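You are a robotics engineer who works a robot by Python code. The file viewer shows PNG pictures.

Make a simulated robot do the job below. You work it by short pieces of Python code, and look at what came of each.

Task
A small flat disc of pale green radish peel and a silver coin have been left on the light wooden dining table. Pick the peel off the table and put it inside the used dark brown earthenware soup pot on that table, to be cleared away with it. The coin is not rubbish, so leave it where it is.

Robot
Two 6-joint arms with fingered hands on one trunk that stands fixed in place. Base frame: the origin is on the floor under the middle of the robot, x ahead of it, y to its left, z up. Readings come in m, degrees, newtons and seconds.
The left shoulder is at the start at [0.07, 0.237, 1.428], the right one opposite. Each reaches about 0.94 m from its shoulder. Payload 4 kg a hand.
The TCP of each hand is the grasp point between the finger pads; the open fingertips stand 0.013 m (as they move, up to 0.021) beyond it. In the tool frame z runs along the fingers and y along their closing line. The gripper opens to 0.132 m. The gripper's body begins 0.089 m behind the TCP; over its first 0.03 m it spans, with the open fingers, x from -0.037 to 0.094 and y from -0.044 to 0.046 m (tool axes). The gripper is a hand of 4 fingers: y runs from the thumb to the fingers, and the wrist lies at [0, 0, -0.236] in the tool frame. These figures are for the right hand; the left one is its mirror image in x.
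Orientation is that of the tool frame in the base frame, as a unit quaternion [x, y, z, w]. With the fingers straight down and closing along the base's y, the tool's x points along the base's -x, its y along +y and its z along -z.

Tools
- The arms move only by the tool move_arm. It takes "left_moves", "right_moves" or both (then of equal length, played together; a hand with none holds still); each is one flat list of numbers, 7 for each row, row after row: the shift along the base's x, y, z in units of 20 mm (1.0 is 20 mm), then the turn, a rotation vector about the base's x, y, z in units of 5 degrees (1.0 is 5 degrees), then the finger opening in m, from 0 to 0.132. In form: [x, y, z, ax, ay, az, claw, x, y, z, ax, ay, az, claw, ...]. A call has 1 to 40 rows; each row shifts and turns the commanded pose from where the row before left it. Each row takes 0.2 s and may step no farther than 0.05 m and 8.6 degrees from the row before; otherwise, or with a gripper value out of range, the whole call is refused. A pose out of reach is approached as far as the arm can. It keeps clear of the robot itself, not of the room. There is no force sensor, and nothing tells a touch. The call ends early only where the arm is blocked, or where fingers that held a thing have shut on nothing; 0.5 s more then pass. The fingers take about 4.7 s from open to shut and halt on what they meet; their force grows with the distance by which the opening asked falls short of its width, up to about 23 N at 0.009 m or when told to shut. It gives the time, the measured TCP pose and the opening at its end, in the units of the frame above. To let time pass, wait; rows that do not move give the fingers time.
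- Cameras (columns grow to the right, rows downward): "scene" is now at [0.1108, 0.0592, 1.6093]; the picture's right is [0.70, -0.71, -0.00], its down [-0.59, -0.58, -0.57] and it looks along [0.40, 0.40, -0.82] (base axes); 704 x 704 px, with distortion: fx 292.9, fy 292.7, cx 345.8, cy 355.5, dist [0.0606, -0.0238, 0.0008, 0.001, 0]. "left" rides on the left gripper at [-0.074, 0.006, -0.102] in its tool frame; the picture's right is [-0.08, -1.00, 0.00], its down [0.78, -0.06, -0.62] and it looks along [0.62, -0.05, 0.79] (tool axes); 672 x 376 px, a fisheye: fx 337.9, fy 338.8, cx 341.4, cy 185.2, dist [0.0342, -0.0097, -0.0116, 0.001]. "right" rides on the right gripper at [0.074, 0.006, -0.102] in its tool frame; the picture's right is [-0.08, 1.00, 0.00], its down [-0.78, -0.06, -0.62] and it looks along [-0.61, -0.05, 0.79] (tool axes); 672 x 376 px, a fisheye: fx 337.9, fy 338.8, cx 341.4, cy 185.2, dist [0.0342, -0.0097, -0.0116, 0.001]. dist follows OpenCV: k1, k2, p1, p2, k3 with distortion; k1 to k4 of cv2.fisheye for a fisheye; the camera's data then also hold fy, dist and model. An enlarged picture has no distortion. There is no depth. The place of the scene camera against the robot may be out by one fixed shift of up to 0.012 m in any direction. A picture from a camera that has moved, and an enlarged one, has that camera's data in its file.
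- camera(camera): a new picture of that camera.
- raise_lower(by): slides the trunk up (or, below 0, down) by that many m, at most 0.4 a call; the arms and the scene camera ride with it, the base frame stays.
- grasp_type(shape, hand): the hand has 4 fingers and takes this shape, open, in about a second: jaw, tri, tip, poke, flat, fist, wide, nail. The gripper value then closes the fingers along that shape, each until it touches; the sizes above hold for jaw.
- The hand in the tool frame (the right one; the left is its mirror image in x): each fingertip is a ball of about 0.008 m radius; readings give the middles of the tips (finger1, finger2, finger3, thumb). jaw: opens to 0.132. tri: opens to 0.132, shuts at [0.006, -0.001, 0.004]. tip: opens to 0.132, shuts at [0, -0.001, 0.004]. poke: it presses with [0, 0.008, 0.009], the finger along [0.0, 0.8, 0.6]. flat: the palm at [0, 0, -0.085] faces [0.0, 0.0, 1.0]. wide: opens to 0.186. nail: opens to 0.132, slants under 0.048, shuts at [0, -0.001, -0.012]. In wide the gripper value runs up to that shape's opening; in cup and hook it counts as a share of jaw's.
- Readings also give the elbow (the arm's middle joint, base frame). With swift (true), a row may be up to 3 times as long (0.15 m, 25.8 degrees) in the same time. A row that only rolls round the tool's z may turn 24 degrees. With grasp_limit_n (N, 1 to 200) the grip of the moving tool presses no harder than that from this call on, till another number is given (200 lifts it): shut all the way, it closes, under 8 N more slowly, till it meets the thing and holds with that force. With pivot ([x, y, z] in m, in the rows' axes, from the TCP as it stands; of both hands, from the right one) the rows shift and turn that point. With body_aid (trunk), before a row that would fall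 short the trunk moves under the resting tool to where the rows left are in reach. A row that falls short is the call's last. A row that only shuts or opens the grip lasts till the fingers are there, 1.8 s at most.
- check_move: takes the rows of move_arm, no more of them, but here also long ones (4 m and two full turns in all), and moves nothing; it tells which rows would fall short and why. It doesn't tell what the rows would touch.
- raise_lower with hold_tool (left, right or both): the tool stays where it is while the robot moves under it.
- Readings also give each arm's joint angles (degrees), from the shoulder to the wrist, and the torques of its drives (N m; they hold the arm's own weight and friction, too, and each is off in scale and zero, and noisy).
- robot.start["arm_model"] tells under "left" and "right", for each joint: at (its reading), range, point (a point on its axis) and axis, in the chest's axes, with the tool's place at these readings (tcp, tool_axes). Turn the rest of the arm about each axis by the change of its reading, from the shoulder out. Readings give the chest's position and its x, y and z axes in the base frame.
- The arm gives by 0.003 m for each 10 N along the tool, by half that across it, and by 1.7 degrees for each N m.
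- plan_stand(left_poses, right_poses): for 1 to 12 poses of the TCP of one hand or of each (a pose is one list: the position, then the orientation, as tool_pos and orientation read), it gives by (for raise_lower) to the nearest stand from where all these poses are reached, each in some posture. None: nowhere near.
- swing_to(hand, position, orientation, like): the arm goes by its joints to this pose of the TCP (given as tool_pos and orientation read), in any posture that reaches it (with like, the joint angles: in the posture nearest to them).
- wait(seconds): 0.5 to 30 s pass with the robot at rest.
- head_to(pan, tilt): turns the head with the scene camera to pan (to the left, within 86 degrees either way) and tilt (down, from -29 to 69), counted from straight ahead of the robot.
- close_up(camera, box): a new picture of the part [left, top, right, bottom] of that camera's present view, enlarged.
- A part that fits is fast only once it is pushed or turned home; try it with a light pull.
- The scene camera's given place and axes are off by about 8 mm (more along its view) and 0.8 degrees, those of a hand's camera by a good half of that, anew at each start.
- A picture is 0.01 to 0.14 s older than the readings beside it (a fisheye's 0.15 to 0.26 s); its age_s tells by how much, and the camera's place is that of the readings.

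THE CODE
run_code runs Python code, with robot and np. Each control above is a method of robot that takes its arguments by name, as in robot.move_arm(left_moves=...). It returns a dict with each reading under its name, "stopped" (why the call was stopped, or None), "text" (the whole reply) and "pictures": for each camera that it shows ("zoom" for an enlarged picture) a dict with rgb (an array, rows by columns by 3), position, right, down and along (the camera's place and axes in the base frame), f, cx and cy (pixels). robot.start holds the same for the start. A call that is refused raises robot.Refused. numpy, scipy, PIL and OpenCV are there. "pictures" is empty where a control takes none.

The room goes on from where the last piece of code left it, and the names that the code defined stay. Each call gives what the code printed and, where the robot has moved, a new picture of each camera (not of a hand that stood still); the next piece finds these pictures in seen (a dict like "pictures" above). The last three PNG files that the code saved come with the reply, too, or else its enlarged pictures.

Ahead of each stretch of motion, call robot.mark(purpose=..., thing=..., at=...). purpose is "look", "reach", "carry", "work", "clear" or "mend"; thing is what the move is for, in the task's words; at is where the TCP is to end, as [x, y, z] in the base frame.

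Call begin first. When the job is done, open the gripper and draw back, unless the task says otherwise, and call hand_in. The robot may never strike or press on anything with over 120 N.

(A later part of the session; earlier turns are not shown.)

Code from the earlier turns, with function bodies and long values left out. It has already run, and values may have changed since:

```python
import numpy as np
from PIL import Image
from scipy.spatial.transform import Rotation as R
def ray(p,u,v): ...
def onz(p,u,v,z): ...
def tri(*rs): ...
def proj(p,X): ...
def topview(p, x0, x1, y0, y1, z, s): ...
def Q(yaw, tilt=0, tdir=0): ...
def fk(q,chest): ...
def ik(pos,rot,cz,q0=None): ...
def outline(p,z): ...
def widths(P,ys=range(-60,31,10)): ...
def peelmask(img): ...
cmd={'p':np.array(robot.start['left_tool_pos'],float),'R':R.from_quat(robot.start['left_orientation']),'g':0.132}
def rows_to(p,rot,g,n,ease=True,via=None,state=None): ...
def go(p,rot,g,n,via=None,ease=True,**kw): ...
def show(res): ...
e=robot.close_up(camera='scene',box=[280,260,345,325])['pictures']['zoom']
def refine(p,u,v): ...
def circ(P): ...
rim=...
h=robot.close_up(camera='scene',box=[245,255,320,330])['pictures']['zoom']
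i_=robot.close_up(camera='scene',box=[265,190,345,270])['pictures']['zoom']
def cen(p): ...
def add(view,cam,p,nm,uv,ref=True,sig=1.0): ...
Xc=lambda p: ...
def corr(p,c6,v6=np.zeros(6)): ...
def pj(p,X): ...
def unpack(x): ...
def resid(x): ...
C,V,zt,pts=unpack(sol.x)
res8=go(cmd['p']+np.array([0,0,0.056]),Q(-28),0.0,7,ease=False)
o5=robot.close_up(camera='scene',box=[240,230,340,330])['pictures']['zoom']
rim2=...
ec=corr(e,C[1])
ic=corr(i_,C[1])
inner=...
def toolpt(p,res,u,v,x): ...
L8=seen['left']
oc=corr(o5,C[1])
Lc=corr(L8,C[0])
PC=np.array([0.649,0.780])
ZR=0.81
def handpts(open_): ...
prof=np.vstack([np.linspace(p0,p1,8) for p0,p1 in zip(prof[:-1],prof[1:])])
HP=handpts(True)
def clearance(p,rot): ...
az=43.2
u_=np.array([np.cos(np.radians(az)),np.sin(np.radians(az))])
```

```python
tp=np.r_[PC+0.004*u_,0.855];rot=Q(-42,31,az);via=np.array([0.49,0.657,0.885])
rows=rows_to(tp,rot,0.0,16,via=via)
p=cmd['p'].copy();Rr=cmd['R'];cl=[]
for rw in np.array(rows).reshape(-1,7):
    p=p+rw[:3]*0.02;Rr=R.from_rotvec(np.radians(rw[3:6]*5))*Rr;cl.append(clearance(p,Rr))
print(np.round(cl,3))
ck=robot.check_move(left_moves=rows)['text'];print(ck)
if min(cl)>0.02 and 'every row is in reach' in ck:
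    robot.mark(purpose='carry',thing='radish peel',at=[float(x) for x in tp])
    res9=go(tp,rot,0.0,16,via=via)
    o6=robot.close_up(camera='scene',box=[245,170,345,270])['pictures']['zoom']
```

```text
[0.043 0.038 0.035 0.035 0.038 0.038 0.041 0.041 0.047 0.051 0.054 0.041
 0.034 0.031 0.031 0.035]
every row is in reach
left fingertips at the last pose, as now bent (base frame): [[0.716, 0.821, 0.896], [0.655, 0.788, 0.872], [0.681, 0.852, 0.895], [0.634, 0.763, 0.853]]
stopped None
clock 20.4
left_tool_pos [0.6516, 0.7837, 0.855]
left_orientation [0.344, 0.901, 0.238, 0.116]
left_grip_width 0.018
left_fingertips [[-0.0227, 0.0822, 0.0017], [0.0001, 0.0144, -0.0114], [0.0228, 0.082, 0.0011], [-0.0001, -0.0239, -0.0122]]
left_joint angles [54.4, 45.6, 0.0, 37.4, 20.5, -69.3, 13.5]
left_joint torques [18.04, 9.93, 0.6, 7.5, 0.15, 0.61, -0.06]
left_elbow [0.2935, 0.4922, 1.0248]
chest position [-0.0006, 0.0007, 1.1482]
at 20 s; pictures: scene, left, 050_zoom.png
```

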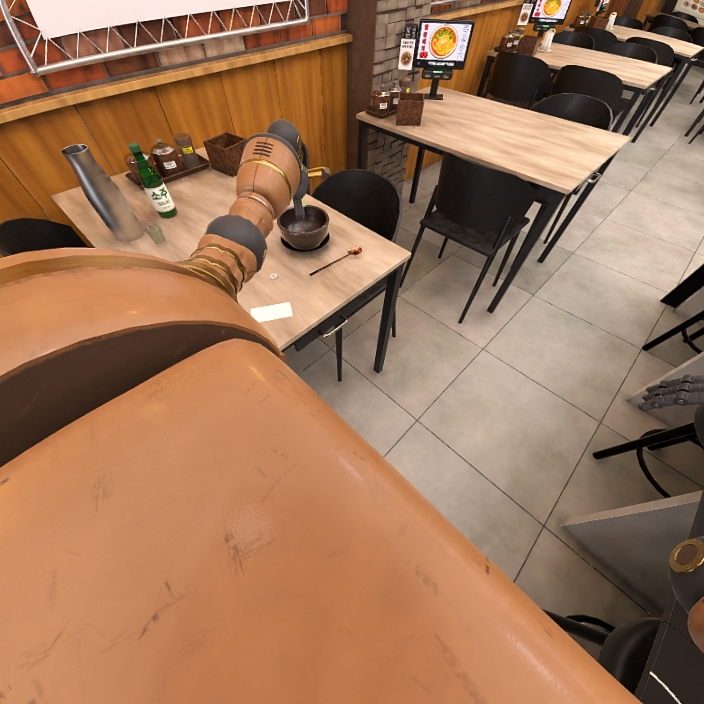

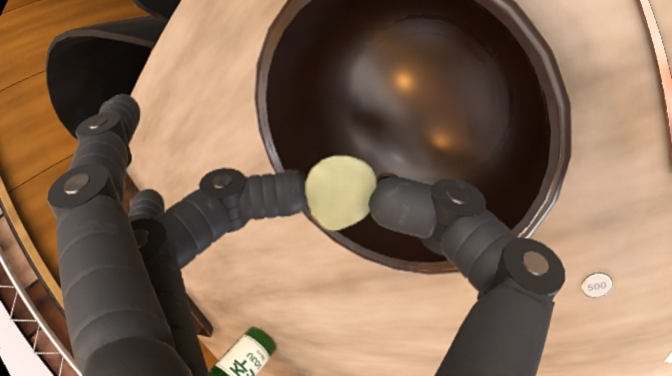

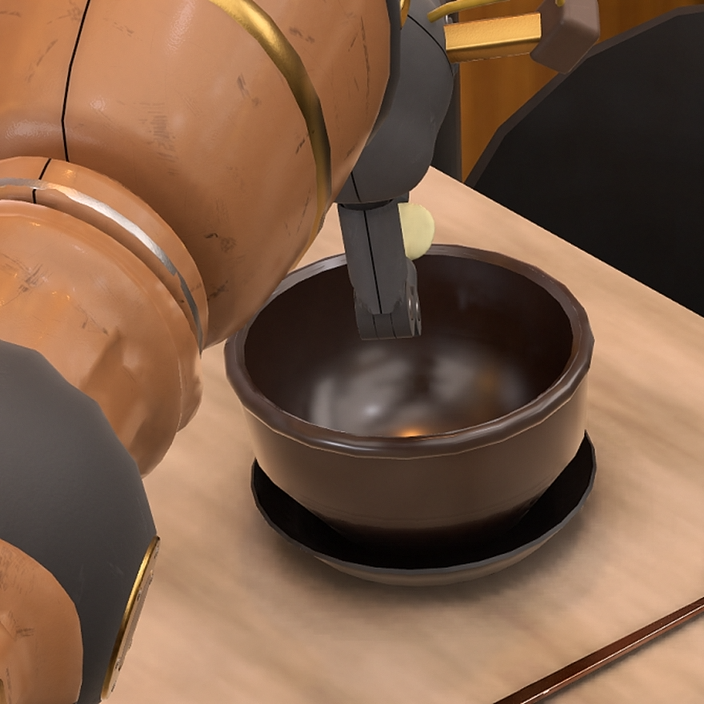

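```python
L9=corr(robot.camera(camera='left')['pictures']['left'],C[0])
rim3=[(286,2),(268,33),(257,66),(255,100),(260,133),(272,163),(335,241),(375,263),(420,273),(455,271),(530,238),(556,202),(570,155),(571,105),(553,52),(520,6)]
for z in (0.795,0.8,0.805,0.81): print(z,circ(np.array([onz(L9,u,v,z) for u,v in rim3])))
print('coin',onz(L9,597,286,0.7286))
def handpts2():
    ch=[([(0,-0.024,-0.012),(0,-0.030,-0.012),(0,-0.048,-0.021),(0,-0.059,-0.052),(0,-0.033,-0.095)],0.013),([(0,0.014,-0.012),(0,0.047,-0.021),(0,0.058,-0.05),(0,0.035,-0.095)],0.011)]
    for sx in (-1,1):
        for tip in ((0.1,-0.01),(0.082,0.002)):
            ch.append(([(sx*0.023,*tip),(sx*0.023,0.06,-0.055),(sx*0.023,0.035,-0.095)],0.009))
    ch.append(([(-0.074,0.006,-0.102),(0,0,-0.12)],0.025))
    return np.array([[*(p0+s*(p1-p0)),r_] for c_,r_ in ch for p0,p1 in zip(np.array(c_)[:-1],np.array(c_)[1:]) for s in np.linspace(0,1,8)])
HP=handpts2()
for tilt in (31,35,38,42):
    for off in (0.01,0.02,0.03,0.035):
        rot=Q(-45,tilt,az)
        for z in np.arange(0.84,0.74,-0.0025):
            if clearance(np.r_[PC+off*u_,z],rot)<0.008: break
        z+=0.0025;q,e_,el=ik(np.r_[PC+off*u_,z],rot,1.148,[50,45,0,35,20,-60,15])
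        print(tilt,off,round(z,4),q.round(0),round(e_,4))
```

```text
0.795 (array([0.6479, 0.7906]), np.float64(0.0919), np.float64(0.0005))
0.8 (array([0.6486, 0.7876]), np.float64(0.0889), np.float64(0.0005))
0.805 (array([0.6494, 0.7846]), np.float64(0.0858), np.float64(0.0005))
0.81 (array([0.6502, 0.7816]), np.float64(0.0828), np.float64(0.0005))
coin [0.4631 0.7179 0.7286]
31 0.01 0.8175 [ 56.  44.   0.  29.  19. -62.   8.] 0.0
31 0.02 0.8075 [ 68.  42.   0.  10.  14. -52.   4.] 0.0018
31 0.03 0.7775 [ 64.  42.   0.  10.  16. -47.   4.] 0.0144
31 0.035 0.7825 [ 65.  42.   0.  10.  16. -47.   4.] 0.0173
35 0.01 0.8225 [ 49.  45.   0.  39.  22. -62.  12.] 0.0
35 0.02 0.8125 [ 54.  44.   0.  30.  20. -57.   9.] 0.0
35 0.03 0.7725 [ 63.  42.   0.  10.  16. -44.   4.] 0.0069
35 0.035 0.7775 [ 63.  42.   0.  10.  16. -44.   4.] 0.0097
38 0.01 0.825 [ 44.  46.   0.  44.  23. -61.  15.] 0.0
38 0.02 0.8175 [ 49.  45.   0.  37.  21. -57.  13.] 0.0
38 0.03 0.775 [ 63.  41.   0.  10.  17. -42.   4.] 0.0002
38 0.035 0.775 [ 62.  41.   0.  10.  17. -41.   4.] 0.0042
42 0.01 0.83 [ 39.  47.   0.  50.  23. -58.  19.] 0.0
42 0.02 0.8225 [ 43.  46.   0.  44.  22. -55.  16.] 0.0
42 0.03 0.785 [ 48.  43.   0.  31.  20. -47.  12.] 0.0
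42 0.035 0.78 [ 52.  42.   0.  25.  19. -44.  10.] 0.0
at 20 s; pictures: none, as the robot has not moved
```

```python
PC=np.array([0.6497,0.7822])
def pathclear(rows):
    p=cmd['p'].copy();Rr=cmd['R'];cl=[]
    for rw in np.array(rows).reshape(-1,7):
        p=p+rw[:3]*0.02;Rr=R.from_rotvec(np.radians(rw[3:6]*5))*Rr;cl.append(clearance(p,Rr))
    return np.round(cl,4)
tp=np.r_[PC+0.033*u_,0.787];rot=Q(-45,41.5,az);via=np.r_[PC+0.036*u_,0.845]
rows=rows_to(tp,rot,0.0,9,via=via);cl=pathclear(rows);print(cl,ik(tp,rot,1.148,[50,45,0,35,20,-60,15]))
ck=robot.check_move(left_moves=rows)['text'];print(ck)
if min(cl)>0.008 and 'every row is in reach' in ck:
    robot.mark(purpose='carry',thing='radish peel',at=[float(x) for x in tp])
    res10=go(tp,rot,0.0,9,via=via)
    o7=robot.close_up(camera='scene',box=[245,170,345,270])['pictures']['zoom']
```

```text
[0.0349 0.0353 0.0338 0.0296 0.0231 0.0177 0.0154 0.0136 0.0116] (array([ 52.5505,  42.6371,   0.    ,  25.6148,  19.2638, -45.3028,
         9.4912]), np.float64(1.79291880356293e-10), array([0.2991, 0.4799, 1.013 ]))
every row is in reach
left fingertips at the last pose, as now bent (base frame): [[0.733, 0.833, 0.84], [0.675, 0.807, 0.804], [0.701, 0.865, 0.84], [0.655, 0.786, 0.78]]
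stopped None
clock 22.6
left_tool_pos [0.6735, 0.8038, 0.7863]
left_orientation [0.359, 0.863, 0.322, 0.148]
left_grip_width 0.018
left_fingertips [[-0.0227, 0.0822, 0.0017], [0.0001, 0.0144, -0.0114], [0.0228, 0.082, 0.0011], [-0.0001, -0.0239, -0.0122]]
left_joint angles [52.6, 42.6, 0.0, 25.4, 19.6, -45.0, 9.2]
left_joint torques [18.92, 10.29, 0.68, 6.93, 0.19, 0.94, -0.08]
left_elbow [0.2982, 0.4796, 1.0108]
chest position [-0.0004, 0.0008, 1.1482]
at 23 s; pictures: scene, left, 055_zoom.png
```

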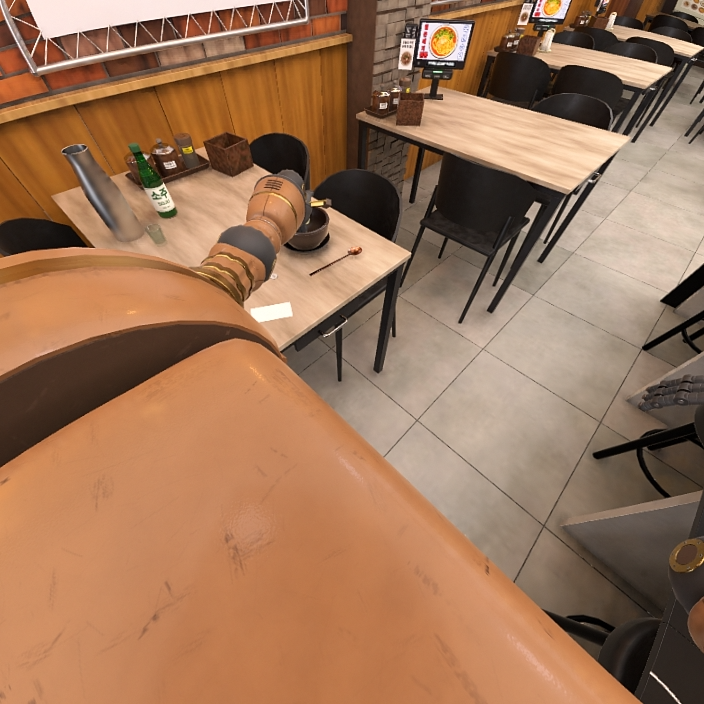

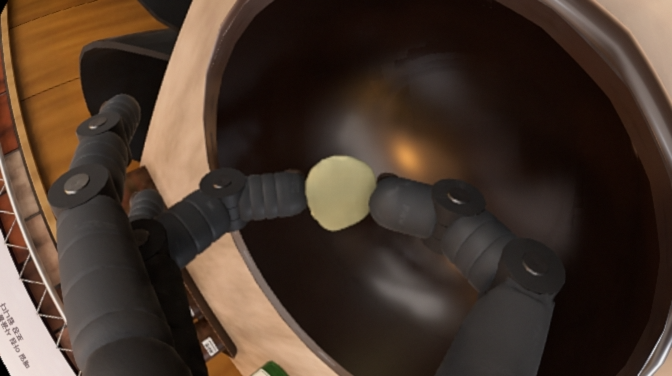

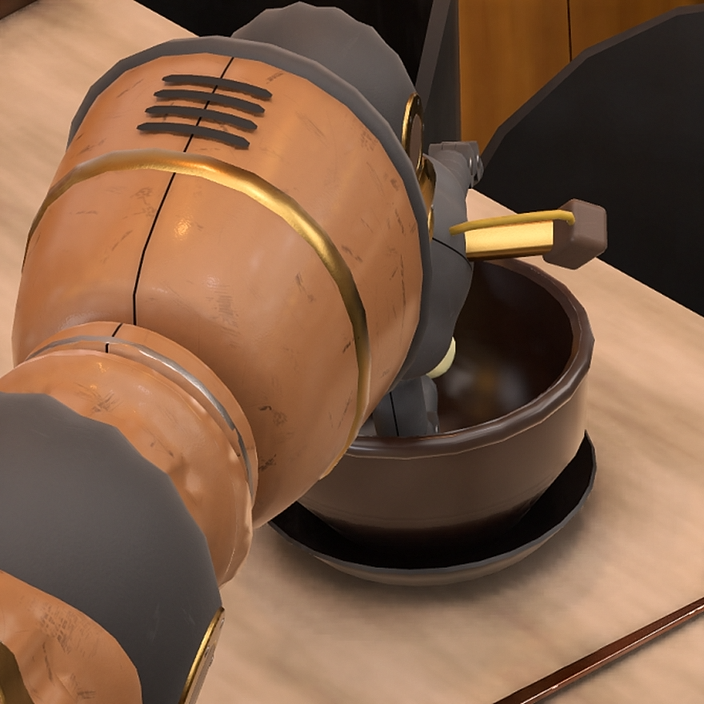

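```python
robot.mark(purpose='clear',thing='radish peel',at=[float(x) for x in cmd['p']])
res11=robot.move_arm(left_moves=[0,0,0,0,0,0,0.039]*2);cmd['g']=0.039;show(res11)
```

```text
stopped None
clock 24.1
left_tool_pos [0.6731, 0.8043, 0.7863]
left_orientation [0.358, 0.864, 0.323, 0.148]
left_grip_width 0.0383
left_fingertips [[-0.0228, 0.1022, -0.0119], [0.0001, 0.0279, -0.0103], [0.0236, 0.1, -0.0098], [0.0001, -0.0294, -0.0137]]
left_joint angles [52.7, 42.7, 0.0, 25.2, 19.7, -44.9, 9.1]
left_joint torques [18.65, 9.82, 0.35, 7.31, 0.09, 0.82, -0.12]
left_elbow [0.3023, 0.4798, 1.0157]
chest position [-0.0005, 0.0007, 1.1482]
at 24 s; pictures: scene, left
```

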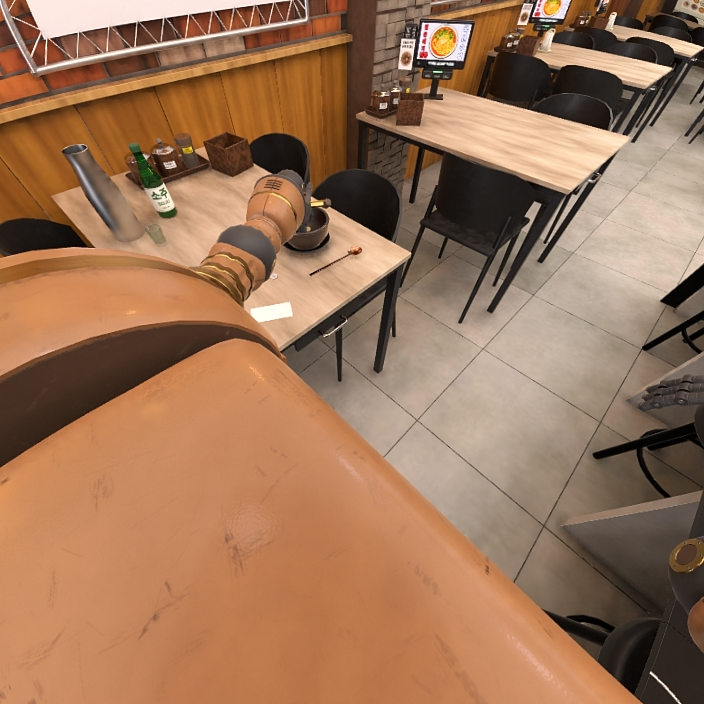

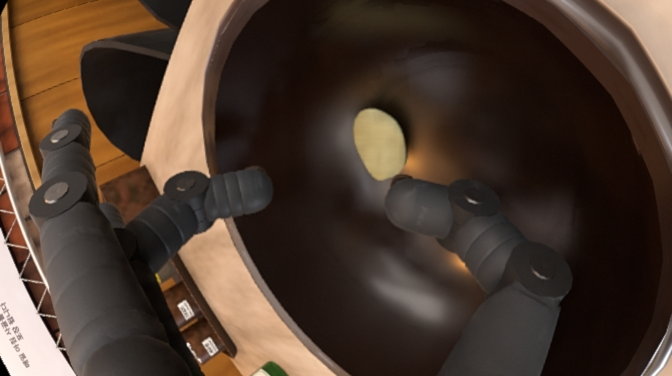

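```python
tp=np.array([0.575,0.70,0.95]);rot=Q(-42,32,az);via=np.r_[cmd['p'][:2]+0.006*u_,0.945]
rows=np.array(rows_to(tp,rot,0.039,13,via=via)).reshape(-1,7)
rows[5:,6]=np.linspace(0.045,0.08,8);rows=[float(x) for x in rows.ravel()]
cl=pathclear(rows);print(cl)
ck=robot.check_move(left_moves=rows)['text'];print(ck)
if min(cl)>0.008 and 'every row is in reach' in ck:
    robot.mark(purpose='clear',thing='soup pot',at=[float(x) for x in tp])
    res12=robot.move_arm(left_moves=rows);cmd.update(p=tp,R=rot,g=0.08);show(res12)
    o8=robot.close_up(camera='scene',box=[235,195,375,335])['pictures']['zoom']
    n8=robot.close_up(camera='left',box=[230,0,560,260])['pictures']['zoom']
```

```text
[0.0145 0.018  0.0288 0.0444 0.0583 0.0699 0.0817 0.0933 0.1045 0.1141
 0.1215 0.1286 0.1346]
every row is in reach
left fingertips at the last pose, as now bent (base frame): [[0.644, 0.745, 1.015], [0.586, 0.714, 0.973], [0.61, 0.776, 1.01], [0.553, 0.677, 0.946]]
stopped None
clock 27.9
left_tool_pos [0.575, 0.7004, 0.9502]
left_orientation [0.347, 0.896, 0.249, 0.12]
left_grip_width 0.0786
left_fingertips [[-0.0228, 0.1032, -0.012], [0.0, 0.048, 0.0054], [0.0236, 0.1, -0.0098], [0.0006, -0.0491, 0.0026]]
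left_joint angles [27.1, 63.8, 0.0, 84.6, 42.5, -88.3, 38.5]
left_joint torques [12.34, 15.44, 0.32, 3.6, -0.15, 0.62, -0.1]
left_elbow [0.1681, 0.5598, 1.0237]
chest position [-0.0006, 0.0007, 1.1482]
at 28 s; pictures: scene, left, 061_zoom.png, 062_zoom.png
```

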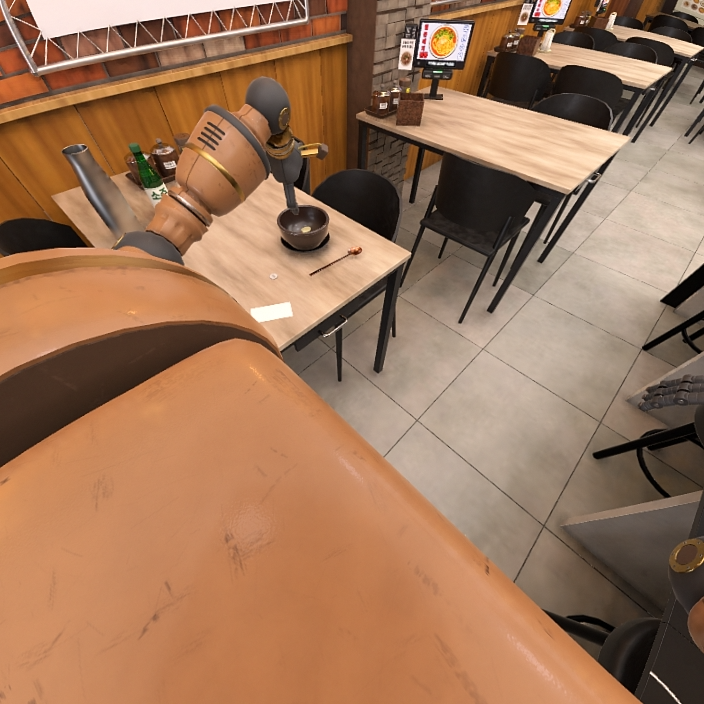

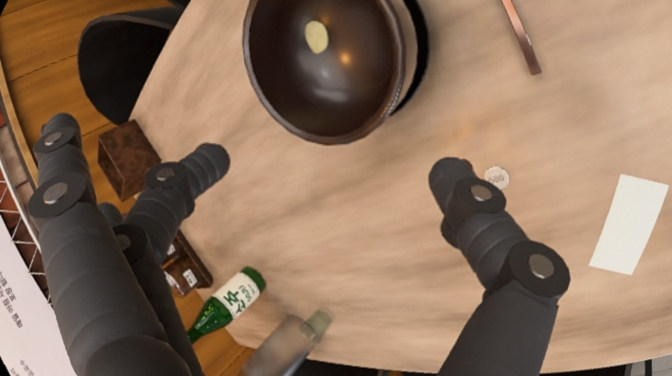

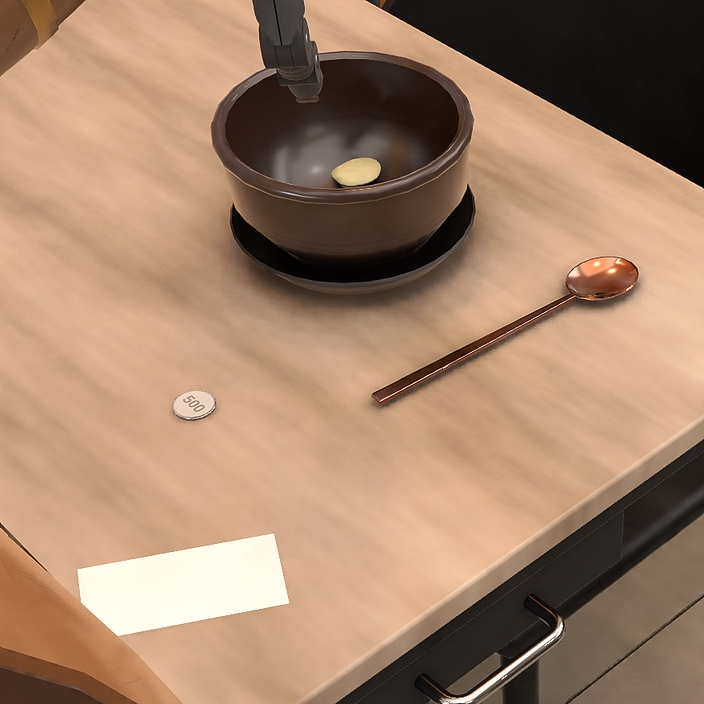

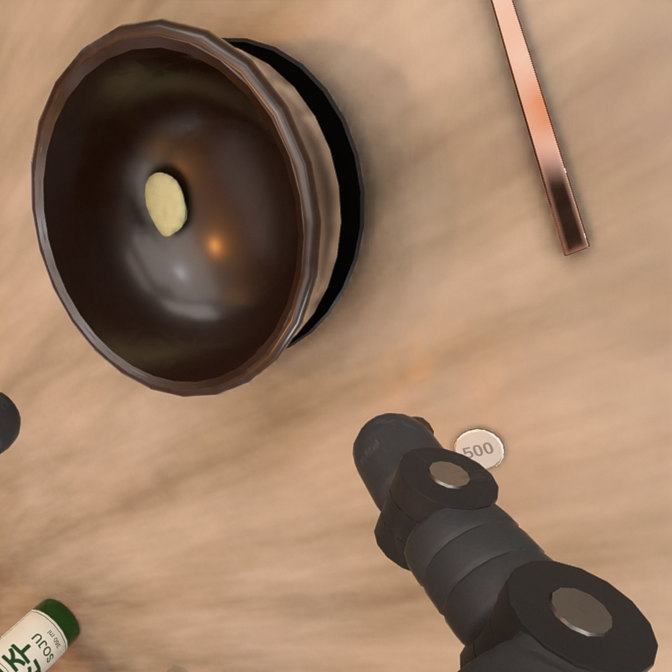

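```python
h2=robot.close_up(camera='scene',box=[245,255,320,330])['pictures']['zoom']
Image.fromarray(np.hstack([topview(corr(p,C[1]),0.39,0.56,0.58,0.76,0.7286,0.0003) for p in (h,h2)])).save('cmp.png')
print('coin',onz(corr(o8,C[1]),194,404,0.7286),pts['coin'])
print('peel',tri(ray(corr(o8,C[1]),357,171),ray(corr(n8,C[0]),166,203)))
```

```text
coin [0.4648 0.7166 0.7286] [0.4693 0.721  0.7286]
peel (array([0.6754, 0.8052, 0.7516]), [np.float64(0.00028102096587617883), np.float64(0.00028102096587582376)])
at 28 s; pictures: cmp.png
```

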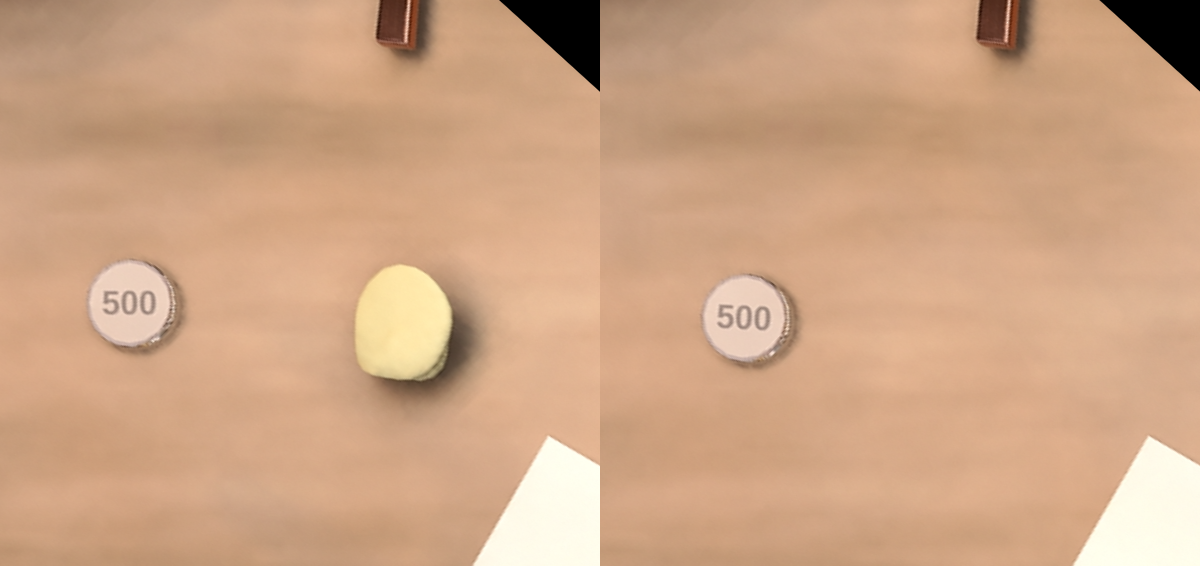

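Request:
hand_in()

```text
Handed in.
```

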